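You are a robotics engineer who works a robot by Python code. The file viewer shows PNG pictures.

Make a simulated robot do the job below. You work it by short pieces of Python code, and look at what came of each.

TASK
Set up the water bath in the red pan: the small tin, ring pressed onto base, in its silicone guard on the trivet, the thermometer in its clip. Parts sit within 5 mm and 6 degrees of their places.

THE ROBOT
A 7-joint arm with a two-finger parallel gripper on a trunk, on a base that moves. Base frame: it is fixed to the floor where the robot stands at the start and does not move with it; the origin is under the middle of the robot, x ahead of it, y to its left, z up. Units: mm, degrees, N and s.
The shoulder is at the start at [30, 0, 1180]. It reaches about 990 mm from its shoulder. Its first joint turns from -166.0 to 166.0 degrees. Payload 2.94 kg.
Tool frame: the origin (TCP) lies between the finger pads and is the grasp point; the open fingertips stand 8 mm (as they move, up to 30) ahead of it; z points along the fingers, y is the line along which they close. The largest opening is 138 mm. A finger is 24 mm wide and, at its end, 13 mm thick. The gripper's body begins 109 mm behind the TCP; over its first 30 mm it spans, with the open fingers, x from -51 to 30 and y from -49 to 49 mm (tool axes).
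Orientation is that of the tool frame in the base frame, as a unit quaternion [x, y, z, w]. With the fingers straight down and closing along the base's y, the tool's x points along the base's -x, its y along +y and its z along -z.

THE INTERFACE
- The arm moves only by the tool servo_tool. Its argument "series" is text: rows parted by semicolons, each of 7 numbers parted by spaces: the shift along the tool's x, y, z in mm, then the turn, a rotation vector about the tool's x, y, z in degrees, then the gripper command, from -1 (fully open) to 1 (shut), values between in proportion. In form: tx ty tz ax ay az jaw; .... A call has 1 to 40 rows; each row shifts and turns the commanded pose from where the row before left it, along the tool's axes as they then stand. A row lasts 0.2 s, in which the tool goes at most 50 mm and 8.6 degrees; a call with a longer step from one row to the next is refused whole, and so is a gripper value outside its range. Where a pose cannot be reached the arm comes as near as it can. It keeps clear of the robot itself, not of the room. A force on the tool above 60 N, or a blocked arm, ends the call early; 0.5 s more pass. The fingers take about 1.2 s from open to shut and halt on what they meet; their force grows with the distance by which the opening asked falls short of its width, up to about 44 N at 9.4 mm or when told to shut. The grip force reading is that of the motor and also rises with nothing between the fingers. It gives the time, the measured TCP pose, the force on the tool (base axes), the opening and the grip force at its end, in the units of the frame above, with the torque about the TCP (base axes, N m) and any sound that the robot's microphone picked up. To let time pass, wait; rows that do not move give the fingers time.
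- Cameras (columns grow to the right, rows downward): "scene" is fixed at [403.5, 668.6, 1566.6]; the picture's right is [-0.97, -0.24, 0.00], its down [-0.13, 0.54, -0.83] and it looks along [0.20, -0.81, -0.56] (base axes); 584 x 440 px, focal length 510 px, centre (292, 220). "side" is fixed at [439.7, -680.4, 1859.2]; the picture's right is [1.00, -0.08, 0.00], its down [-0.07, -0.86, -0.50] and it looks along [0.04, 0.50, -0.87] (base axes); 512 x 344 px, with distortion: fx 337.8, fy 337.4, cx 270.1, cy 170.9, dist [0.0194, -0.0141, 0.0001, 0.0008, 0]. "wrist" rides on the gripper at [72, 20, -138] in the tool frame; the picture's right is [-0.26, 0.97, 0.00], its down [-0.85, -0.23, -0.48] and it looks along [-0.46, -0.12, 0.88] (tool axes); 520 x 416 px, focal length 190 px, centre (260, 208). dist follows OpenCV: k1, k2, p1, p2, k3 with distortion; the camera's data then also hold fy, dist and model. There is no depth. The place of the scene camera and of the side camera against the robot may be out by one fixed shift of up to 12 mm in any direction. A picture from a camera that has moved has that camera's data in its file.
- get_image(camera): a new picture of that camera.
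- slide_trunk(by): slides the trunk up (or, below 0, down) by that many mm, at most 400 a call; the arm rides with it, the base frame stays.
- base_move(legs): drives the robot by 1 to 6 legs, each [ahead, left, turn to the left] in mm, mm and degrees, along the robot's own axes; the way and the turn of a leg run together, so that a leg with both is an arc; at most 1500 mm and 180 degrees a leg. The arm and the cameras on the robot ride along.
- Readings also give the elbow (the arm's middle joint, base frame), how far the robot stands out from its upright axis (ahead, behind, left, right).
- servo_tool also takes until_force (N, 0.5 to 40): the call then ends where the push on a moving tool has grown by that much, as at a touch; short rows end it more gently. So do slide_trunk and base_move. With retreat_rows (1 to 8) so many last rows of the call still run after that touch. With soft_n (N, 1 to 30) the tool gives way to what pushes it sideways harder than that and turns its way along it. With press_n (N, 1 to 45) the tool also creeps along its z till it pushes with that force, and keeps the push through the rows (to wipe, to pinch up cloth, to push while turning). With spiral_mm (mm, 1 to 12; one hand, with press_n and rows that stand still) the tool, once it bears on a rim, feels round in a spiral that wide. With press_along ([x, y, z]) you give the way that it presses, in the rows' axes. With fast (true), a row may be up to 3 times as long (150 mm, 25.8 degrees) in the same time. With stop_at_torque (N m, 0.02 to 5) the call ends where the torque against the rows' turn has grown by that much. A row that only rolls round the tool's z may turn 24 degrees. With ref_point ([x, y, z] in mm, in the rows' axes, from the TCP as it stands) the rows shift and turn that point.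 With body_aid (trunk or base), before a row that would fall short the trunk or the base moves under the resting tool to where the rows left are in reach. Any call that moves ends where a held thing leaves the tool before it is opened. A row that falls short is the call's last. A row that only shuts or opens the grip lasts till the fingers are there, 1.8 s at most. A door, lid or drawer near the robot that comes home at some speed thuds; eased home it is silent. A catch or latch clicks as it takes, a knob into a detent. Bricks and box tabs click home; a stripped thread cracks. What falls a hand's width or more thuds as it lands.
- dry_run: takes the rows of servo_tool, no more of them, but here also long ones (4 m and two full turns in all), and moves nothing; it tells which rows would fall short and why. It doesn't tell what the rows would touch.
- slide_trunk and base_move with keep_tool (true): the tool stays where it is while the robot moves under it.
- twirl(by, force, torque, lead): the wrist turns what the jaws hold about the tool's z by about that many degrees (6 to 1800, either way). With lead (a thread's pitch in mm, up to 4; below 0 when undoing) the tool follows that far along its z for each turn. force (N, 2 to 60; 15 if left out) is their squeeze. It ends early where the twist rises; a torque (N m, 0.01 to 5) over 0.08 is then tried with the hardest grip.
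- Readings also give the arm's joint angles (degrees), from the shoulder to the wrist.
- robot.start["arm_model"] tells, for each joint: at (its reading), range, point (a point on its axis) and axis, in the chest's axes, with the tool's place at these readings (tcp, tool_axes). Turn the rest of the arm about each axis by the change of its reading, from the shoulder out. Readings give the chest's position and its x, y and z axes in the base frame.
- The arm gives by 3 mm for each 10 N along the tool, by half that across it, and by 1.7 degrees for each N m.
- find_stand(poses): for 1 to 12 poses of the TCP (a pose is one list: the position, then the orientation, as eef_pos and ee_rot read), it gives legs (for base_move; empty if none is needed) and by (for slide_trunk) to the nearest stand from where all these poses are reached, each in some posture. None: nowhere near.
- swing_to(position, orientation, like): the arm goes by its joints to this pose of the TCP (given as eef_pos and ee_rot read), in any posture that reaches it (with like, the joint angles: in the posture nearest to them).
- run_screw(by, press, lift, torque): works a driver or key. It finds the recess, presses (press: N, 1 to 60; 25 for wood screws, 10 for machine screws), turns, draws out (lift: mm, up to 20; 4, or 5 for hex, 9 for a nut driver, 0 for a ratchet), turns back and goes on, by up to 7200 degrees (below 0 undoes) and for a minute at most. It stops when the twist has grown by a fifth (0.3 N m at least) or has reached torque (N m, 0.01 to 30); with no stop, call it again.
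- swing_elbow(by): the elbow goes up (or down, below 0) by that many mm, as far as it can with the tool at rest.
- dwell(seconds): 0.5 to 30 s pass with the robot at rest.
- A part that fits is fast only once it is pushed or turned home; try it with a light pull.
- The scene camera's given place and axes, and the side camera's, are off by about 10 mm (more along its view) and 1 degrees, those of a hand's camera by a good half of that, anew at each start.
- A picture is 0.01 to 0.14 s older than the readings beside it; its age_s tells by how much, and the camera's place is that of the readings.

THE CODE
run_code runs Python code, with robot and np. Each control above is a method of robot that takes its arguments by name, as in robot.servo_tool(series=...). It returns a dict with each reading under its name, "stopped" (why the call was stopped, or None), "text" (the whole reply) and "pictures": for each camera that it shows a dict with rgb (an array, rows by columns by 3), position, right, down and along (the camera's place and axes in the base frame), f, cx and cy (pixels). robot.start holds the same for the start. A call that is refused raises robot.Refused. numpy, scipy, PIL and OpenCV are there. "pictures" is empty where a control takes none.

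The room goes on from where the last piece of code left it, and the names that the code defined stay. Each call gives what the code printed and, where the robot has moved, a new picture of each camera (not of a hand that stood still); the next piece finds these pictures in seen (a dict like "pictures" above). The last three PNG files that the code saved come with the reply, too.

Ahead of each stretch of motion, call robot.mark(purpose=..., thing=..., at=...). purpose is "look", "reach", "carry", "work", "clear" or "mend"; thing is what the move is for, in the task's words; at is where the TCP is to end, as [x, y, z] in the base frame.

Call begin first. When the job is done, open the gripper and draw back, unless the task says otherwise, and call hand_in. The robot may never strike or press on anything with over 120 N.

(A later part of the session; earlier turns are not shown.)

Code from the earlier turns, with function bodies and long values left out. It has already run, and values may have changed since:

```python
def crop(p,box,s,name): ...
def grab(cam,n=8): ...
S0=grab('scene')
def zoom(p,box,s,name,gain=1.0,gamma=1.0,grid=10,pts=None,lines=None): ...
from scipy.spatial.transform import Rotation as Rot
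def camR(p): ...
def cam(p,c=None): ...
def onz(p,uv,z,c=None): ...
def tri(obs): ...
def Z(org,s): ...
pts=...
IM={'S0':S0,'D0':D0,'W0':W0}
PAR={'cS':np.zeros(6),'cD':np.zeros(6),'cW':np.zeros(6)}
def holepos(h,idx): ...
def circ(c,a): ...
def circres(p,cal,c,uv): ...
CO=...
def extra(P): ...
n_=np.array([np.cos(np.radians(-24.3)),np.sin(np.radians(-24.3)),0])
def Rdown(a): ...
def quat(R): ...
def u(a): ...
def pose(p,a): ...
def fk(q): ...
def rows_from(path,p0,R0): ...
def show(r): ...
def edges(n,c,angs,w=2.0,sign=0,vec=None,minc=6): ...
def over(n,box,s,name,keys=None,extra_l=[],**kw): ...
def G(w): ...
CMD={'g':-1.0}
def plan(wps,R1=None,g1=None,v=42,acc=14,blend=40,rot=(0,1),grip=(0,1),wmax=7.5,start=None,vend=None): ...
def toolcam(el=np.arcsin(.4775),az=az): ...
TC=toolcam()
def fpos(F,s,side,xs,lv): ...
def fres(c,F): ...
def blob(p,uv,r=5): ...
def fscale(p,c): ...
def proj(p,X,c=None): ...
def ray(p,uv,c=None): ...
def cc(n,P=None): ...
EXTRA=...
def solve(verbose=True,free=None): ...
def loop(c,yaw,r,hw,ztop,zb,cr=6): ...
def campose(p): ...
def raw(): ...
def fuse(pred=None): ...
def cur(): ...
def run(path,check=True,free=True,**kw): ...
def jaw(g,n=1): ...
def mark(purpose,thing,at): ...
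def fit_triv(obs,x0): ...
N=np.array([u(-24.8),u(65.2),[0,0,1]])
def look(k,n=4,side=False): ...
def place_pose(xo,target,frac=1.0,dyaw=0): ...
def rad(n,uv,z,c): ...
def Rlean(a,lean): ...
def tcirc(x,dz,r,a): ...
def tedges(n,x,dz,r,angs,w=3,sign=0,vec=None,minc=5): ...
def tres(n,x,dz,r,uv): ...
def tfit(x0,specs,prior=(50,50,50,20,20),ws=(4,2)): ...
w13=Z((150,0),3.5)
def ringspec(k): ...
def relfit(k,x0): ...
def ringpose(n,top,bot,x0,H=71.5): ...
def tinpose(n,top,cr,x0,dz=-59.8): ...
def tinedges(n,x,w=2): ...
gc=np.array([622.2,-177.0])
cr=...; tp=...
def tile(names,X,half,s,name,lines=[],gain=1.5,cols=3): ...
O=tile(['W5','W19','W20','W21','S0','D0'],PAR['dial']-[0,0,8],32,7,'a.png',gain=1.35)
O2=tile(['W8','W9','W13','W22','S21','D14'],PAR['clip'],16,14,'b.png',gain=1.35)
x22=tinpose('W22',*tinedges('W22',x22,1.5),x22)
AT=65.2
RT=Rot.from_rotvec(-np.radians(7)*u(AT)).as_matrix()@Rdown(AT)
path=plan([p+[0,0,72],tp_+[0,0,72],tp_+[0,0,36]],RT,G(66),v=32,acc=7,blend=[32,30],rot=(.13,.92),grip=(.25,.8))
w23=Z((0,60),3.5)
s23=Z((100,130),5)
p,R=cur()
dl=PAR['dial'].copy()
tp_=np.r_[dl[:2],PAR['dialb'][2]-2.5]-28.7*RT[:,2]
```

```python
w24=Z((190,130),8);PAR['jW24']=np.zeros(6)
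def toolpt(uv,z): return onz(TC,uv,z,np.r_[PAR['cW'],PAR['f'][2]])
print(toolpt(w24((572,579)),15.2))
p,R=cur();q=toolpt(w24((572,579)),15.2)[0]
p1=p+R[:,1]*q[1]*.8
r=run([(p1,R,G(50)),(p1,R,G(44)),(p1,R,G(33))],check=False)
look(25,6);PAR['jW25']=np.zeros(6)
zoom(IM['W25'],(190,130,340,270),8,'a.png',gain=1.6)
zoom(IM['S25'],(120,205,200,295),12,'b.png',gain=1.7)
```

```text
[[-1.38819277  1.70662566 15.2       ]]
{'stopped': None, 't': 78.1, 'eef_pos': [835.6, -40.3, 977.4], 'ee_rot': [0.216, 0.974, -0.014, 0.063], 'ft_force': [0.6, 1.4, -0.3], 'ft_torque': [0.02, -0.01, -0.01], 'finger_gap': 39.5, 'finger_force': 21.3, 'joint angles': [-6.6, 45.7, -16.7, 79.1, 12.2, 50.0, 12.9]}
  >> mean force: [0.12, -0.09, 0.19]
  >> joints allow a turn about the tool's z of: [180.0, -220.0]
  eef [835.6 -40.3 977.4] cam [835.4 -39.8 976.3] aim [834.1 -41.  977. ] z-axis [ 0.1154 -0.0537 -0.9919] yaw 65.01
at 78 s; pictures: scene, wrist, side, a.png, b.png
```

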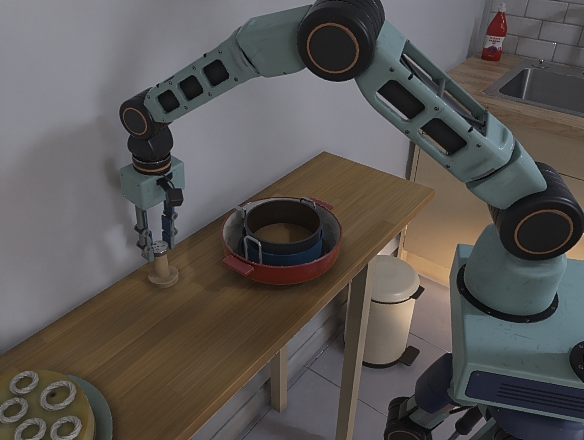

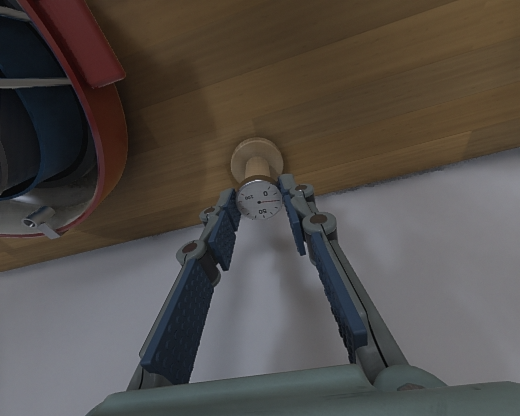

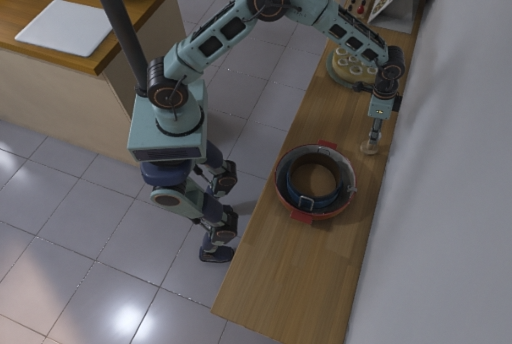

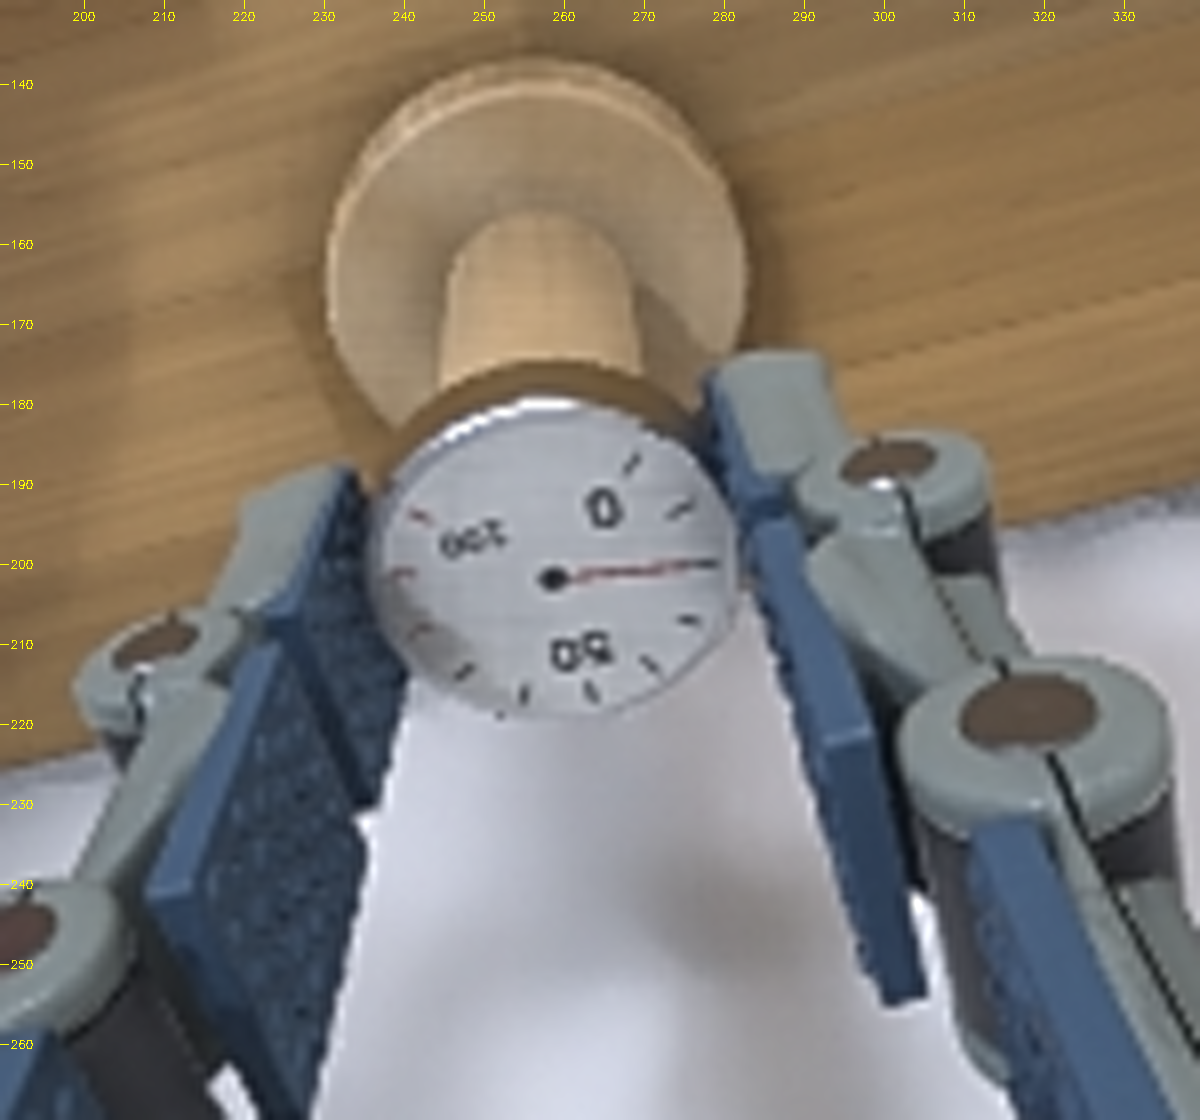

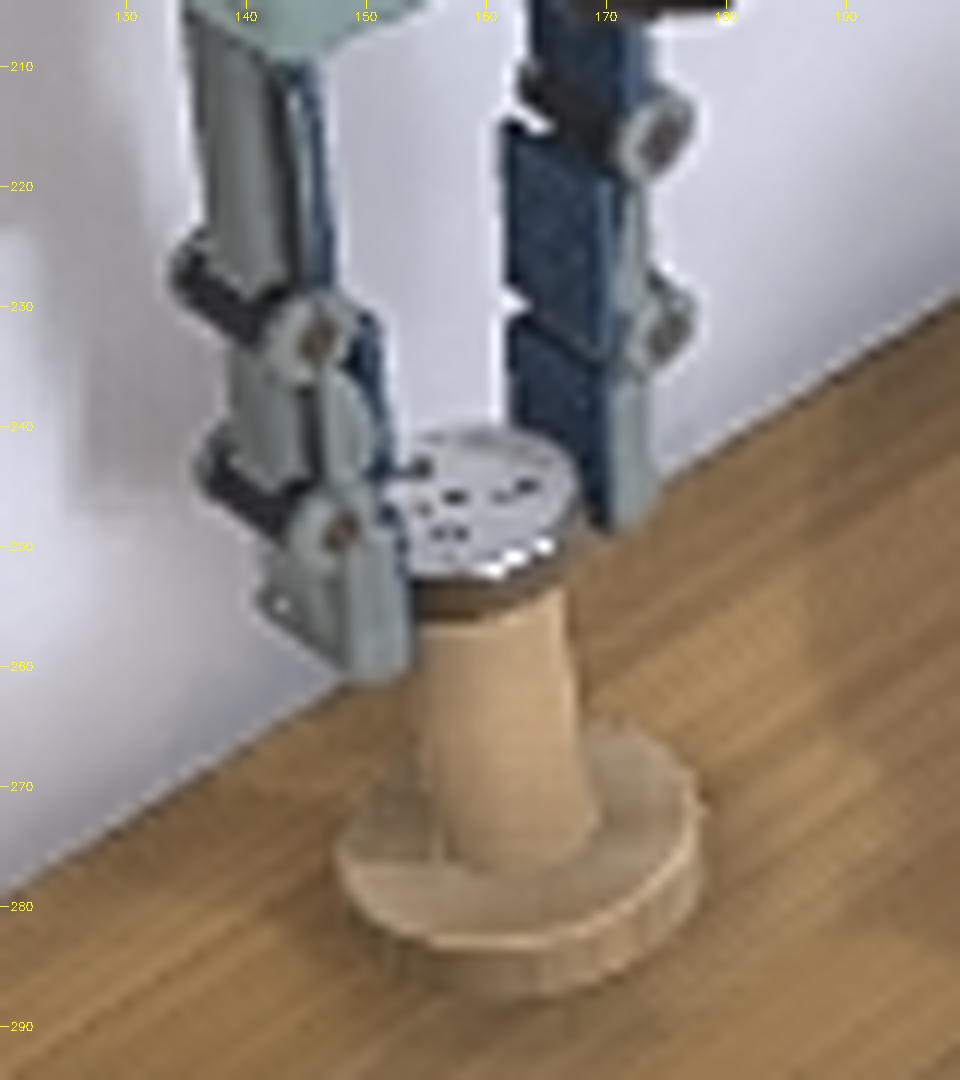

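```python
p,R=cur()
mark('carry','thermometer',np.r_[PAR['clip'][:2]+p[:2]-dl[:2],p[2]-1])
r=run(plan([p+[0,0,84]],R,v=13,acc=4))
look(26,8,side=True);PAR['jW26']=np.zeros(6)
zoom(IM['W26'],(205,120,315,230),10,'a.png',gain=1.6)
zoom(IM['S26'],(115,180,200,295),10,'b.png',gain=1.5)
```

```text
{'stopped': None, 't': 80.2, 'eef_pos': [835.1, -40.8, 1060.7], 'ee_rot': [0.215, 0.975, -0.014, 0.062], 'ft_force': [0.1, -0.3, 0.7], 'ft_torque': [-0.03, -0.01, 0.02], 'finger_gap': 39.5, 'finger_force': 21.6, 'joint angles': [-6.9, 40.0, -17.7, 74.6, 10.4, 60.1, 13.9]}
  >> joints allow a turn about the tool's z of: [180.0, -210.0]
  eef [ 835.1  -40.8 1060.7] cam [ 835.5  -40.6 1059.9] aim [ 835.   -40.4 1060.9] z-axis [ 0.1153 -0.0533 -0.9919] yaw 65.13
at 80 s; pictures: scene, wrist, side, a.png, b.png
```

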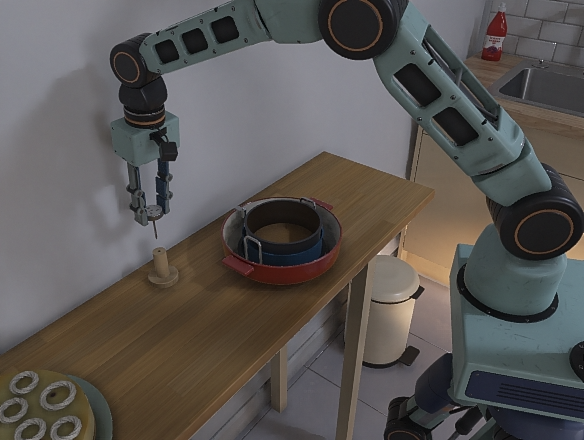

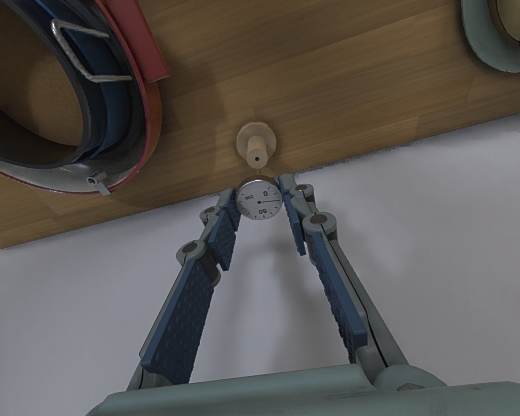

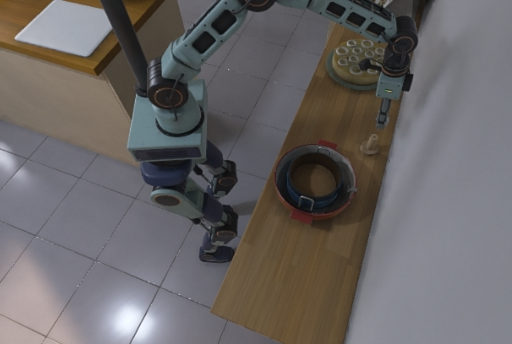

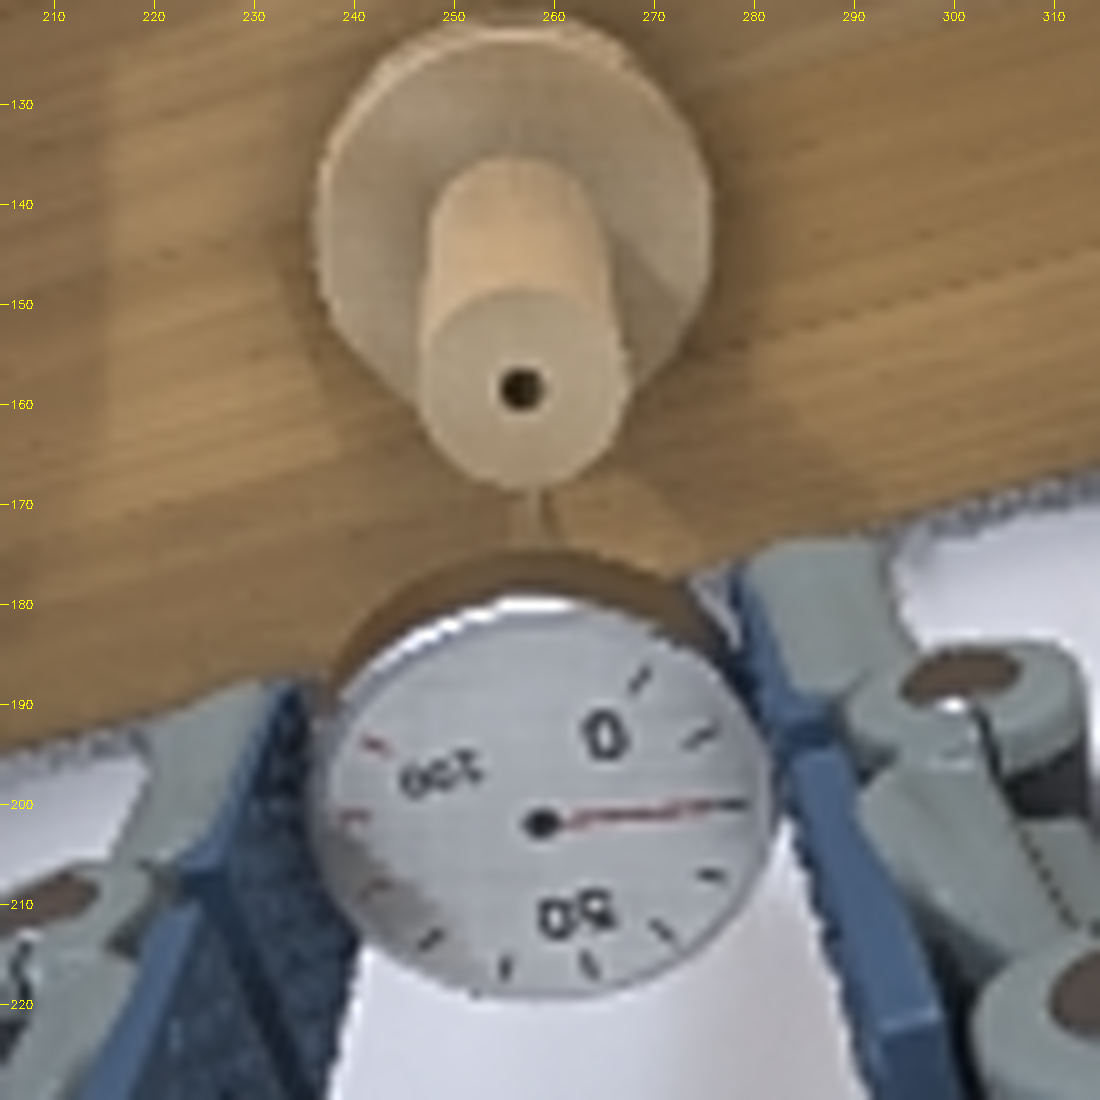

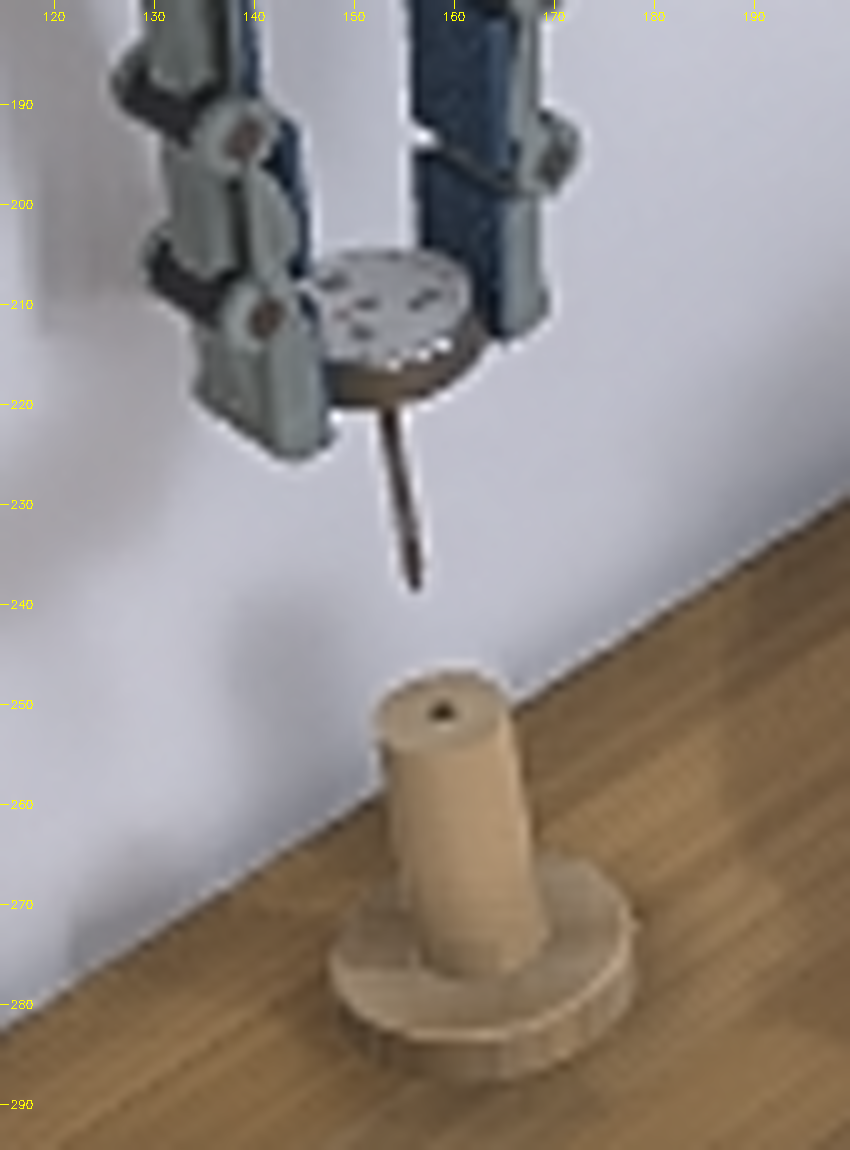

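```python
w26=Z((205,120),10);s26=Z((115,180),10)
def height_on_vertical(n,uv,xy):
    o,d=ray(IM[n],uv,cc(n));d=d[0];s=((np.array(xy)-o[:2])@d[:2])/(d[:2]@d[:2]);return o+s*d
a=height_on_vertical('S26',s26((416,592)),dl[:2]);b=height_on_vertical('S26',s26((443,712)),dl[:2]);c=height_on_vertical('S26',s26((366,302)),dl[:2]);print(a,b,c)
p,R=cur();lift=a[2]-b[2]
hole=onz(IM['W26'],w26((521,389)),951.2,cc('W26'))[0];print('hole',hole)
tip=np.r_[hole[:2],951.2+lift];print('tip px',(proj(IM['W26'],tip,cc('W26'))-[205,120]+.5)*10)
cl=PAR['clip'].copy()
tg=p+np.r_[cl[:2]-dl[:2],cl[2]+9-tip[2]]
run(plan([np.r_[tg[:2],p[2]],tg],R,v=30,acc=7,blend=19))
look(27,10,side=True);PAR['jW27']=np.zeros(6)
zoom(IM['W27'],(230,140,290,200),18,'a.png',gain=1.6,grid=5)
zoom(IM['S27'],(215,165,275,230),16,'b.png',gain=1.5,grid=5)
zoom(IM['D27'],(325,155,380,210),16,'c.png',gain=1.7,grid=5)
```

```text
[839.87829746 -41.16660646 977.15113935] [838.84163334 -41.78148639 947.41717178] [ 839.93052999  -41.13551751 1044.42877314]
hole [837.10365533 -41.03751286 951.2       ]
tip px [[526.74787448 489.57961172]]
{'stopped': None, 't': 82.7, 'eef_pos': [717.3, -221.4, 1037.1], 'ee_rot': [0.215, 0.975, -0.015, 0.061], 'ft_force': [0.3, -0.4, -0.5], 'ft_torque': [0.0, 0.0, 0.01], 'finger_gap': 39.5, 'finger_force': 21.3, 'joint angles': [10.5, 31.3, -19.8, 93.8, 13.4, 50.0, -10.4]}
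  >> joints allow a turn about the tool's z of: [210.0, -210.0]
  eef [ 717.3 -221.4 1037.1] cam [ 718.4 -220.7 1037.9] aim [ 718.4 -220.1 1039.3] z-axis [ 0.1101 -0.0543 -0.9924] yaw 65.08
at 83 s; pictures: scene, wrist, side, a.png, b.png, c.png
```

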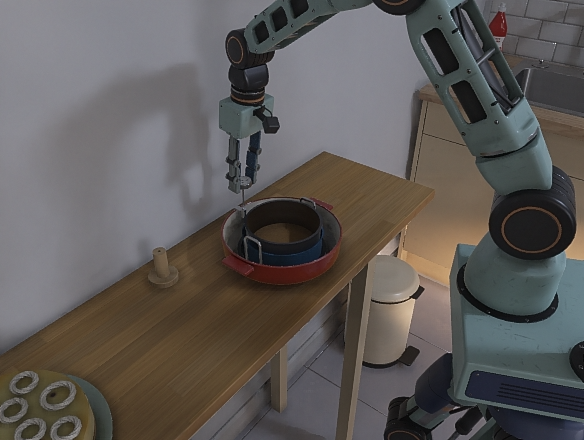

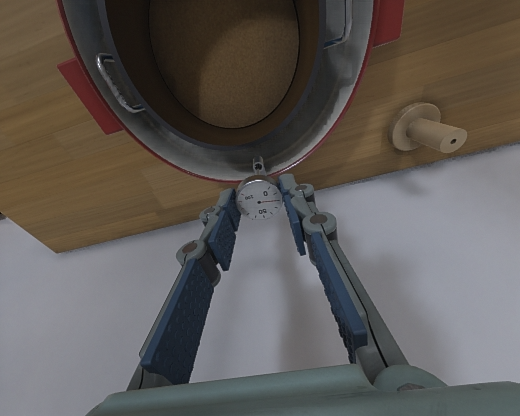

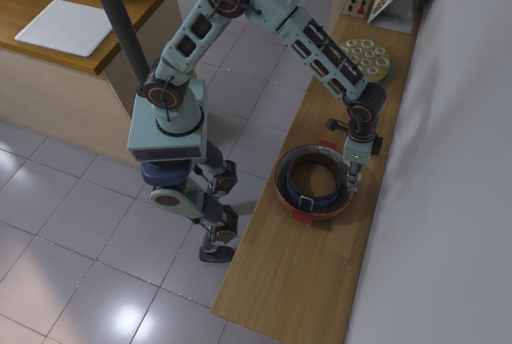

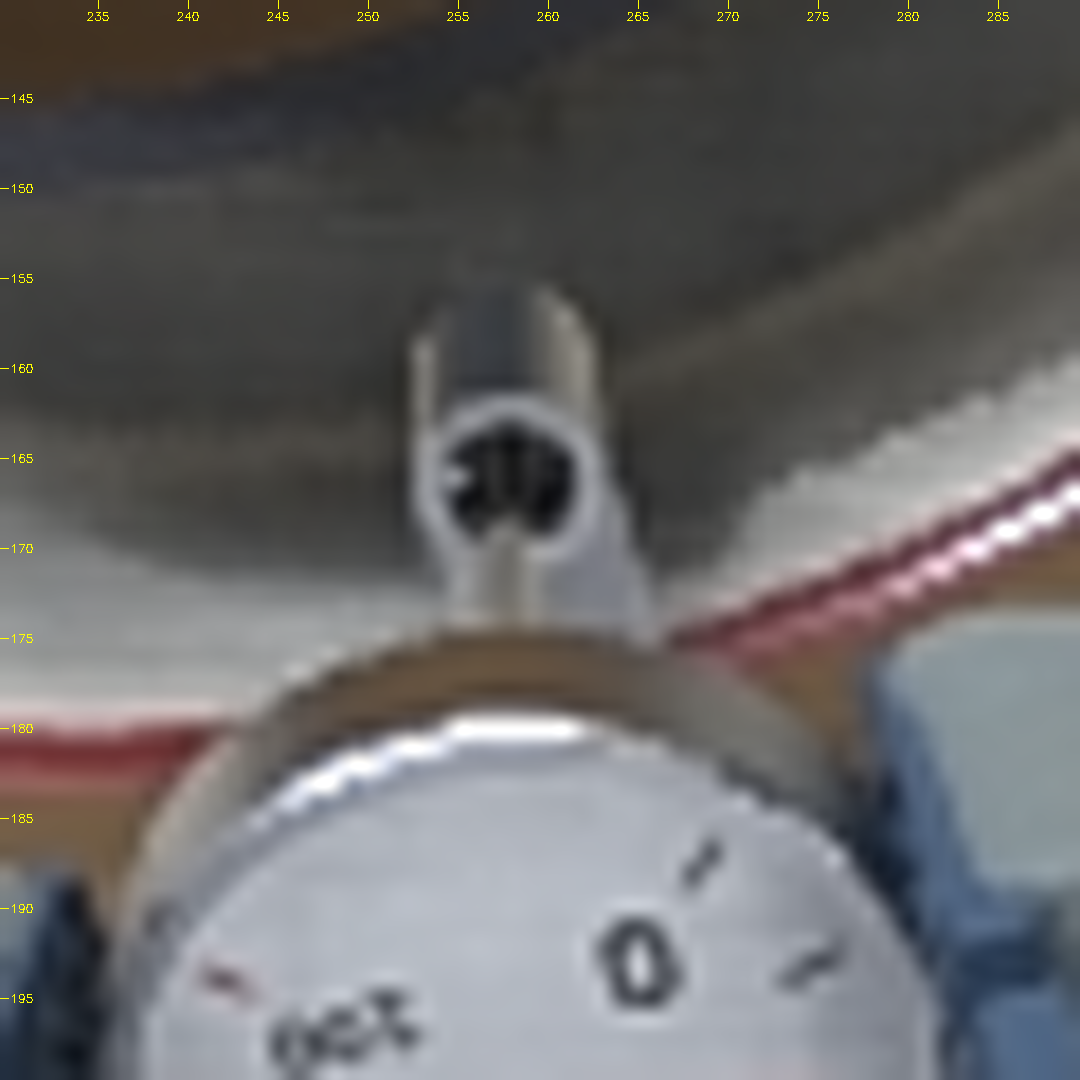

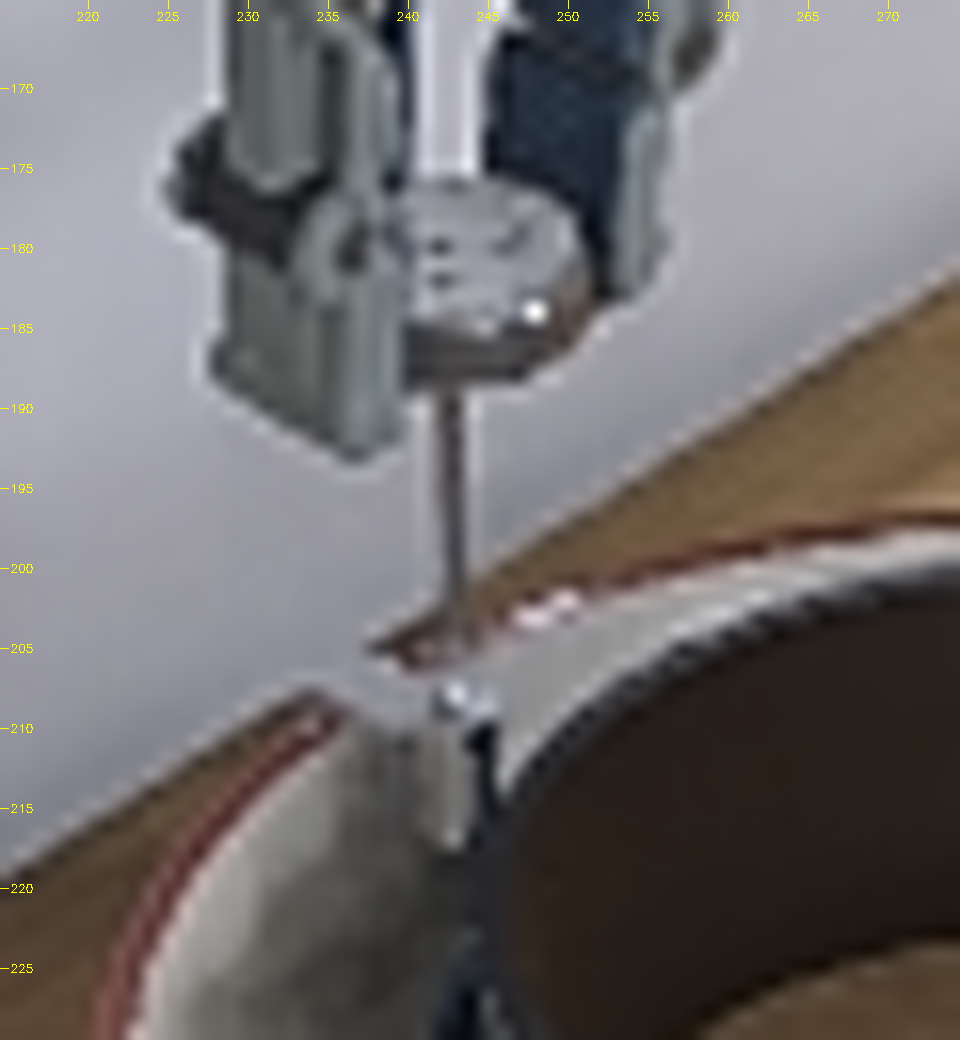

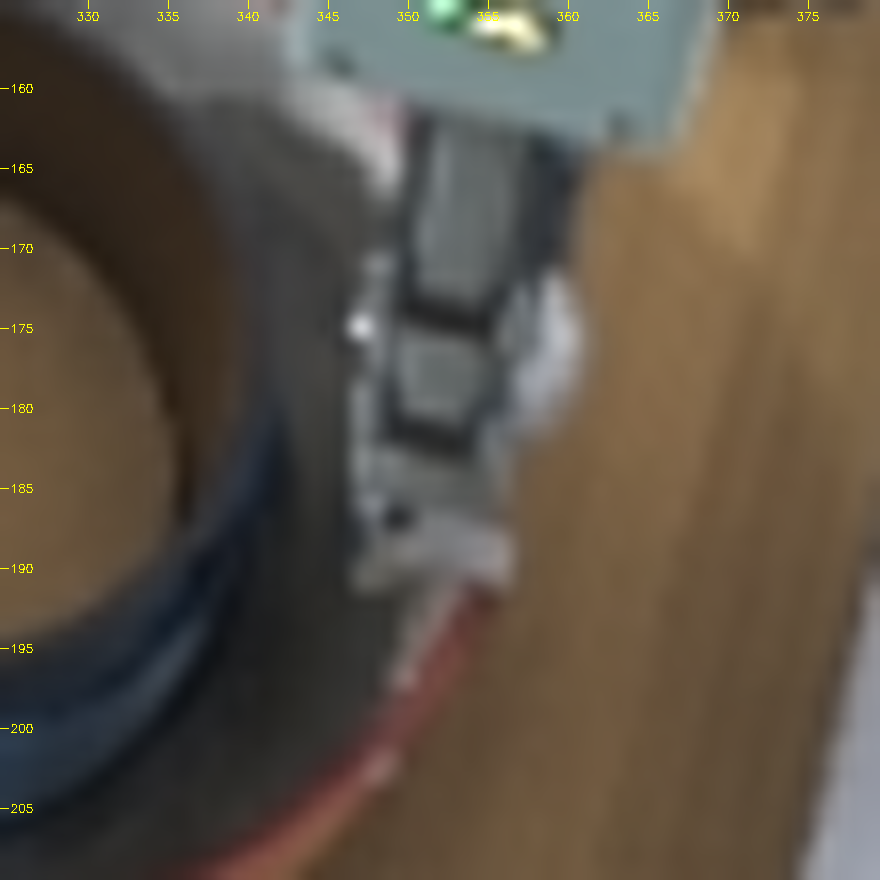

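```python
p,R=cur();q=p-.4*n_
zs=[2,5,8,11,15,20,25,30,35,40,45,50,54,57,59,61,63,65,67,69]
r=run([(q-[0,0,z],R,CMD['g']) for z in zs],until_force=3,free=False)
look(28,8,side=True);PAR['jW28']=np.zeros(6)
zoom(IM['W28'],(170,110,350,270),7,'a.png',gain=1.7)
zoom(IM['S28'],(205,170,285,245),14,'b.png',gain=1.6,grid=5)
```

```text
{'stopped': "stopped in row 17: the force on the tool changed by as much as was asked; the commanded pose now lies on the row's line, as far along as the tool got", 't': 86.7, 'eef_pos': [717.3, -221.3, 979.2], 'ee_rot': [0.215, 0.975, -0.014, 0.06], 'ft_force': [0.0, 0.1, 0.8], 'ft_torque': [-0.01, -0.03, -0.01], 'finger_gap': 39.5, 'finger_force': 21.7, 'joint angles': [11.9, 36.3, -17.8, 96.4, 15.5, 42.6, -12.0]}
  >> joints allow a turn about the tool's z of: [220.0, -210.0]
  >> stopped in row 17: the force on the tool changed by as much as was asked; the commanded pose now lies on the row's line, as far along as the tool got
  eef [ 717.3 -221.3  979.2] cam [ 719.7 -221.8  979.1] aim None z-axis [ 0.1093 -0.0533 -0.9926] yaw 65.1
at 87 s; pictures: scene, wrist, side, a.png, b.png
```

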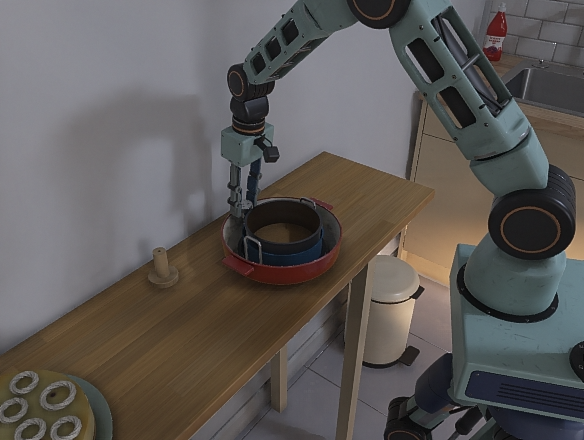

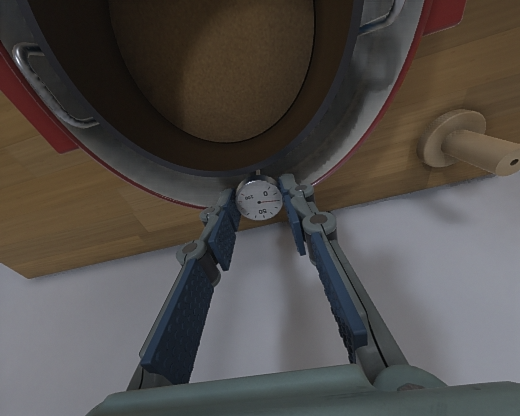

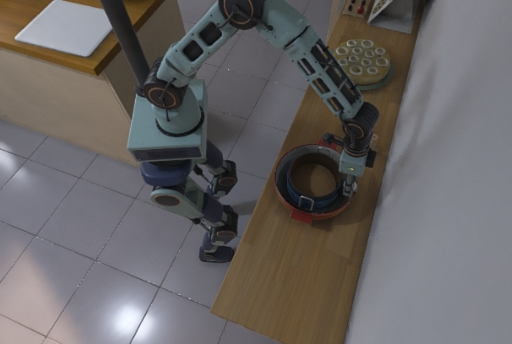

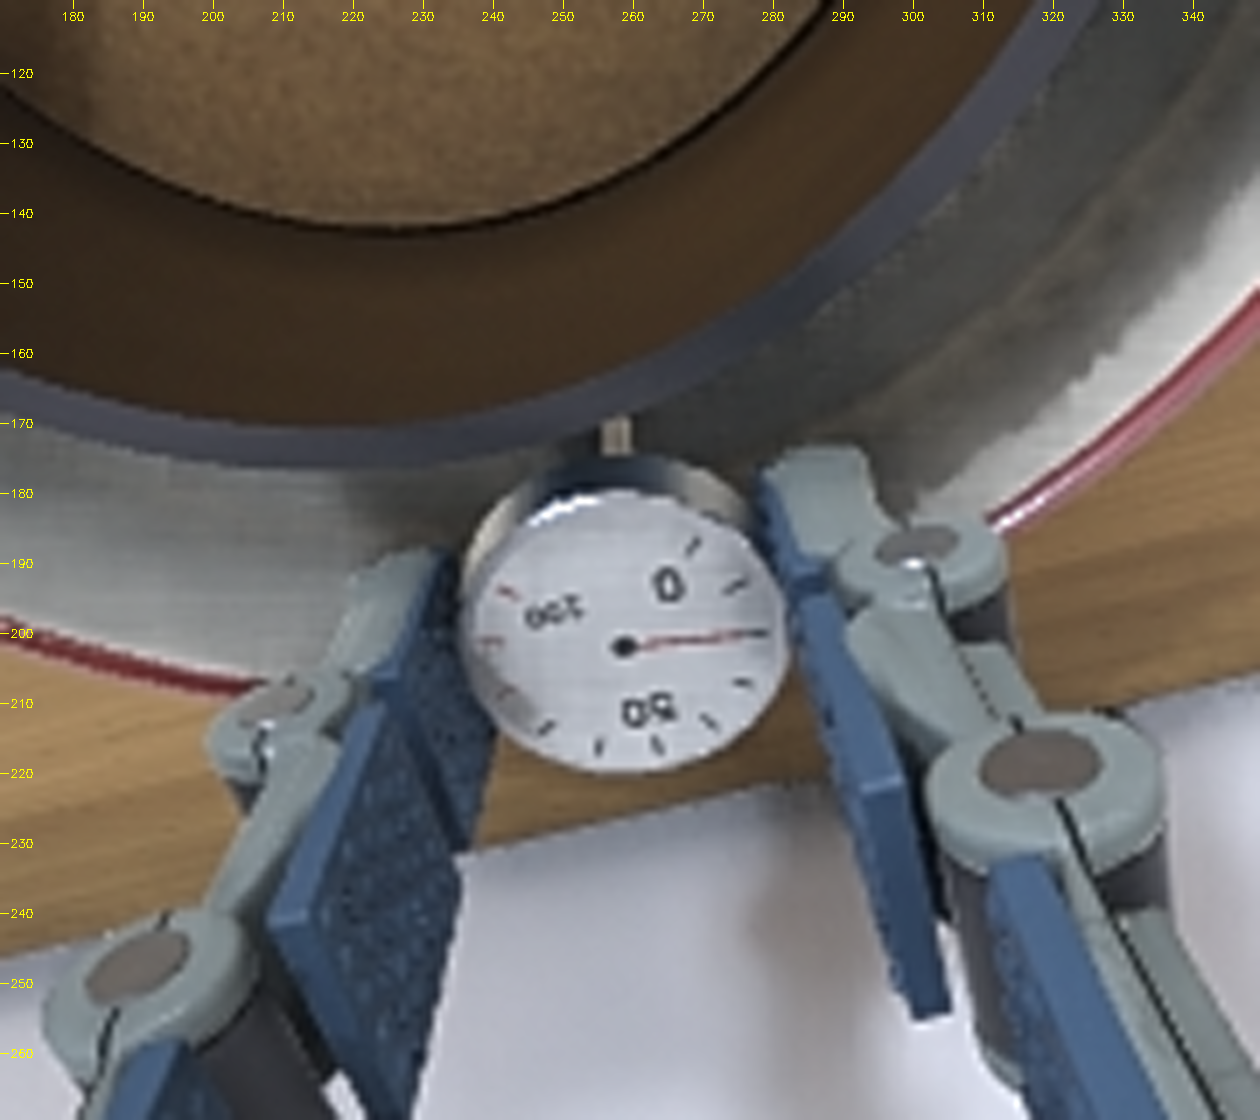

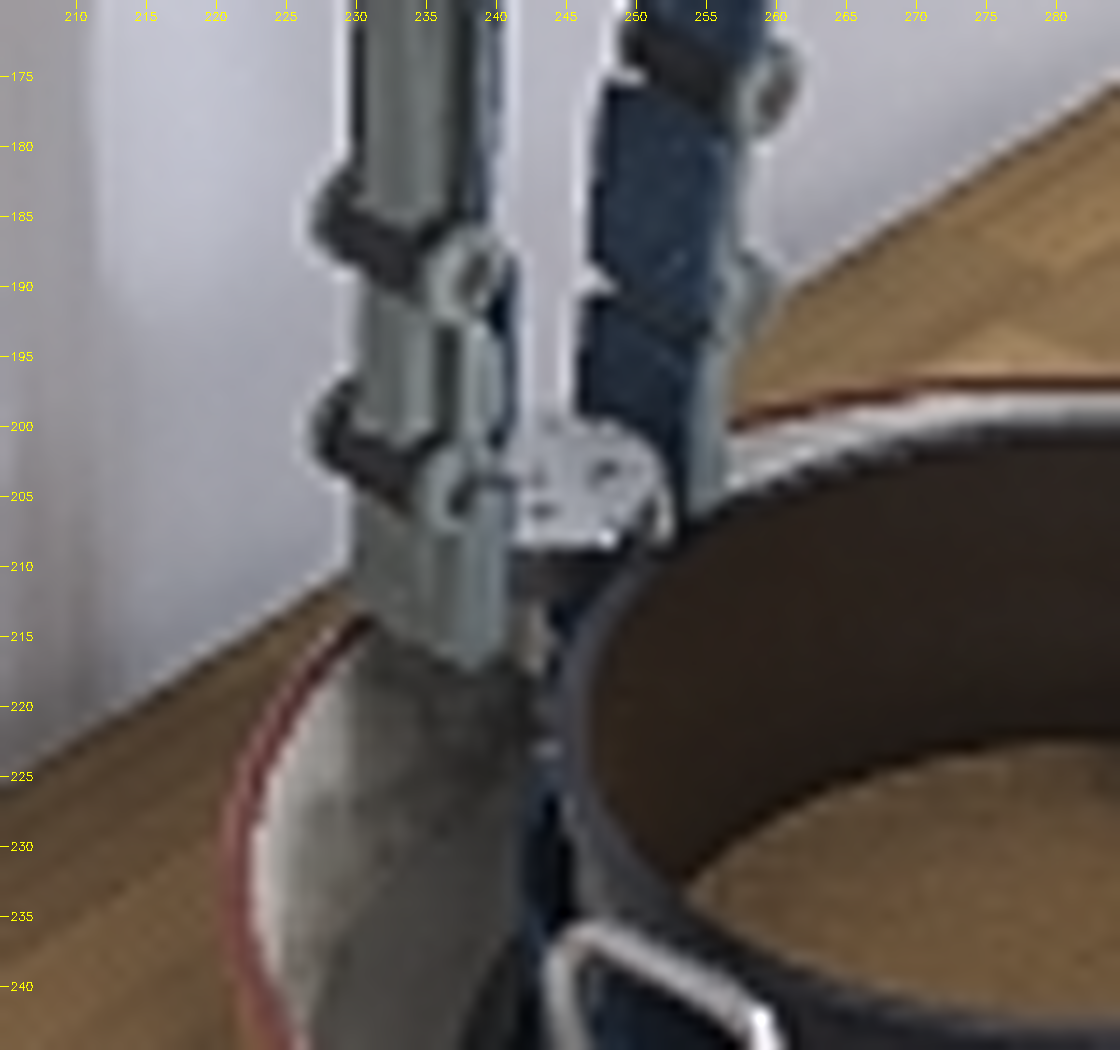

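```python
p,R=cur();end=p+[0,0,150]-70*n_
mark('clear','thermometer',end)
jaw(G(54))
run(plan([p+[0,0,80],end],R,G(100),v=30,acc=7,blend=35,grip=(.35,.95)))
look(29,10,side=True);PAR['jW29']=np.zeros(6)
over('W29',(130,20,370,220),5.5,'a.png',keys=[],gain=1.9,grid=20)
zoom(IM['S29'],(210,180,355,295),9,'b.png',gain=1.8)
zoom(IM['D29'],(265,130,370,230),9,'c.png',gain=1.8)
```

```text
{'stopped': None, 't': 87.2, 'eef_pos': [717.3, -221.3, 979.2], 'ee_rot': [0.215, 0.975, -0.014, 0.06], 'ft_force': [-0.7, 0.8, -1.1], 'ft_torque': [-0.03, 0.04, -0.02], 'finger_gap': 54.1, 'finger_force': 0.1, 'joint angles': [11.9, 36.3, -17.9, 96.4, 15.5, 42.6, -12.0]}
  >> mean force: [0.14, -0.24, -0.24]
  >> joints allow a turn about the tool's z of: [220.0, -210.0]
  eef [ 717.3 -221.3  979.2] cam [ 719.7 -221.8  979. ] aim [ 718.5 -221.5  979.1] z-axis [ 0.1092 -0.0533 -0.9926] yaw 65.11
{'stopped': None, 't': 89.6, 'eef_pos': [653.3, -193.4, 1128.8], 'ee_rot': [0.212, 0.975, -0.012, 0.06], 'ft_force': [-0.2, 0.5, 0.6], 'ft_torque': [0.02, 0.03, 0.0], 'finger_gap': 100.2, 'finger_force': 0.1, 'joint angles': [7.0, 14.7, -21.7, 102.1, 6.9, 57.4, -6.7]}
  >> joints allow a turn about the tool's z of: [220.0, -170.0]
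  eef [ 653.3 -193.4 1128.8] cam [ 655.3 -193.2 1128.2] aim [ 654.7 -192.7 1129.1] z-axis [ 0.1111 -0.0492 -0.9926] yaw 65.47
at 90 s; pictures: scene, wrist, side, a.png, b.png, c.png
```

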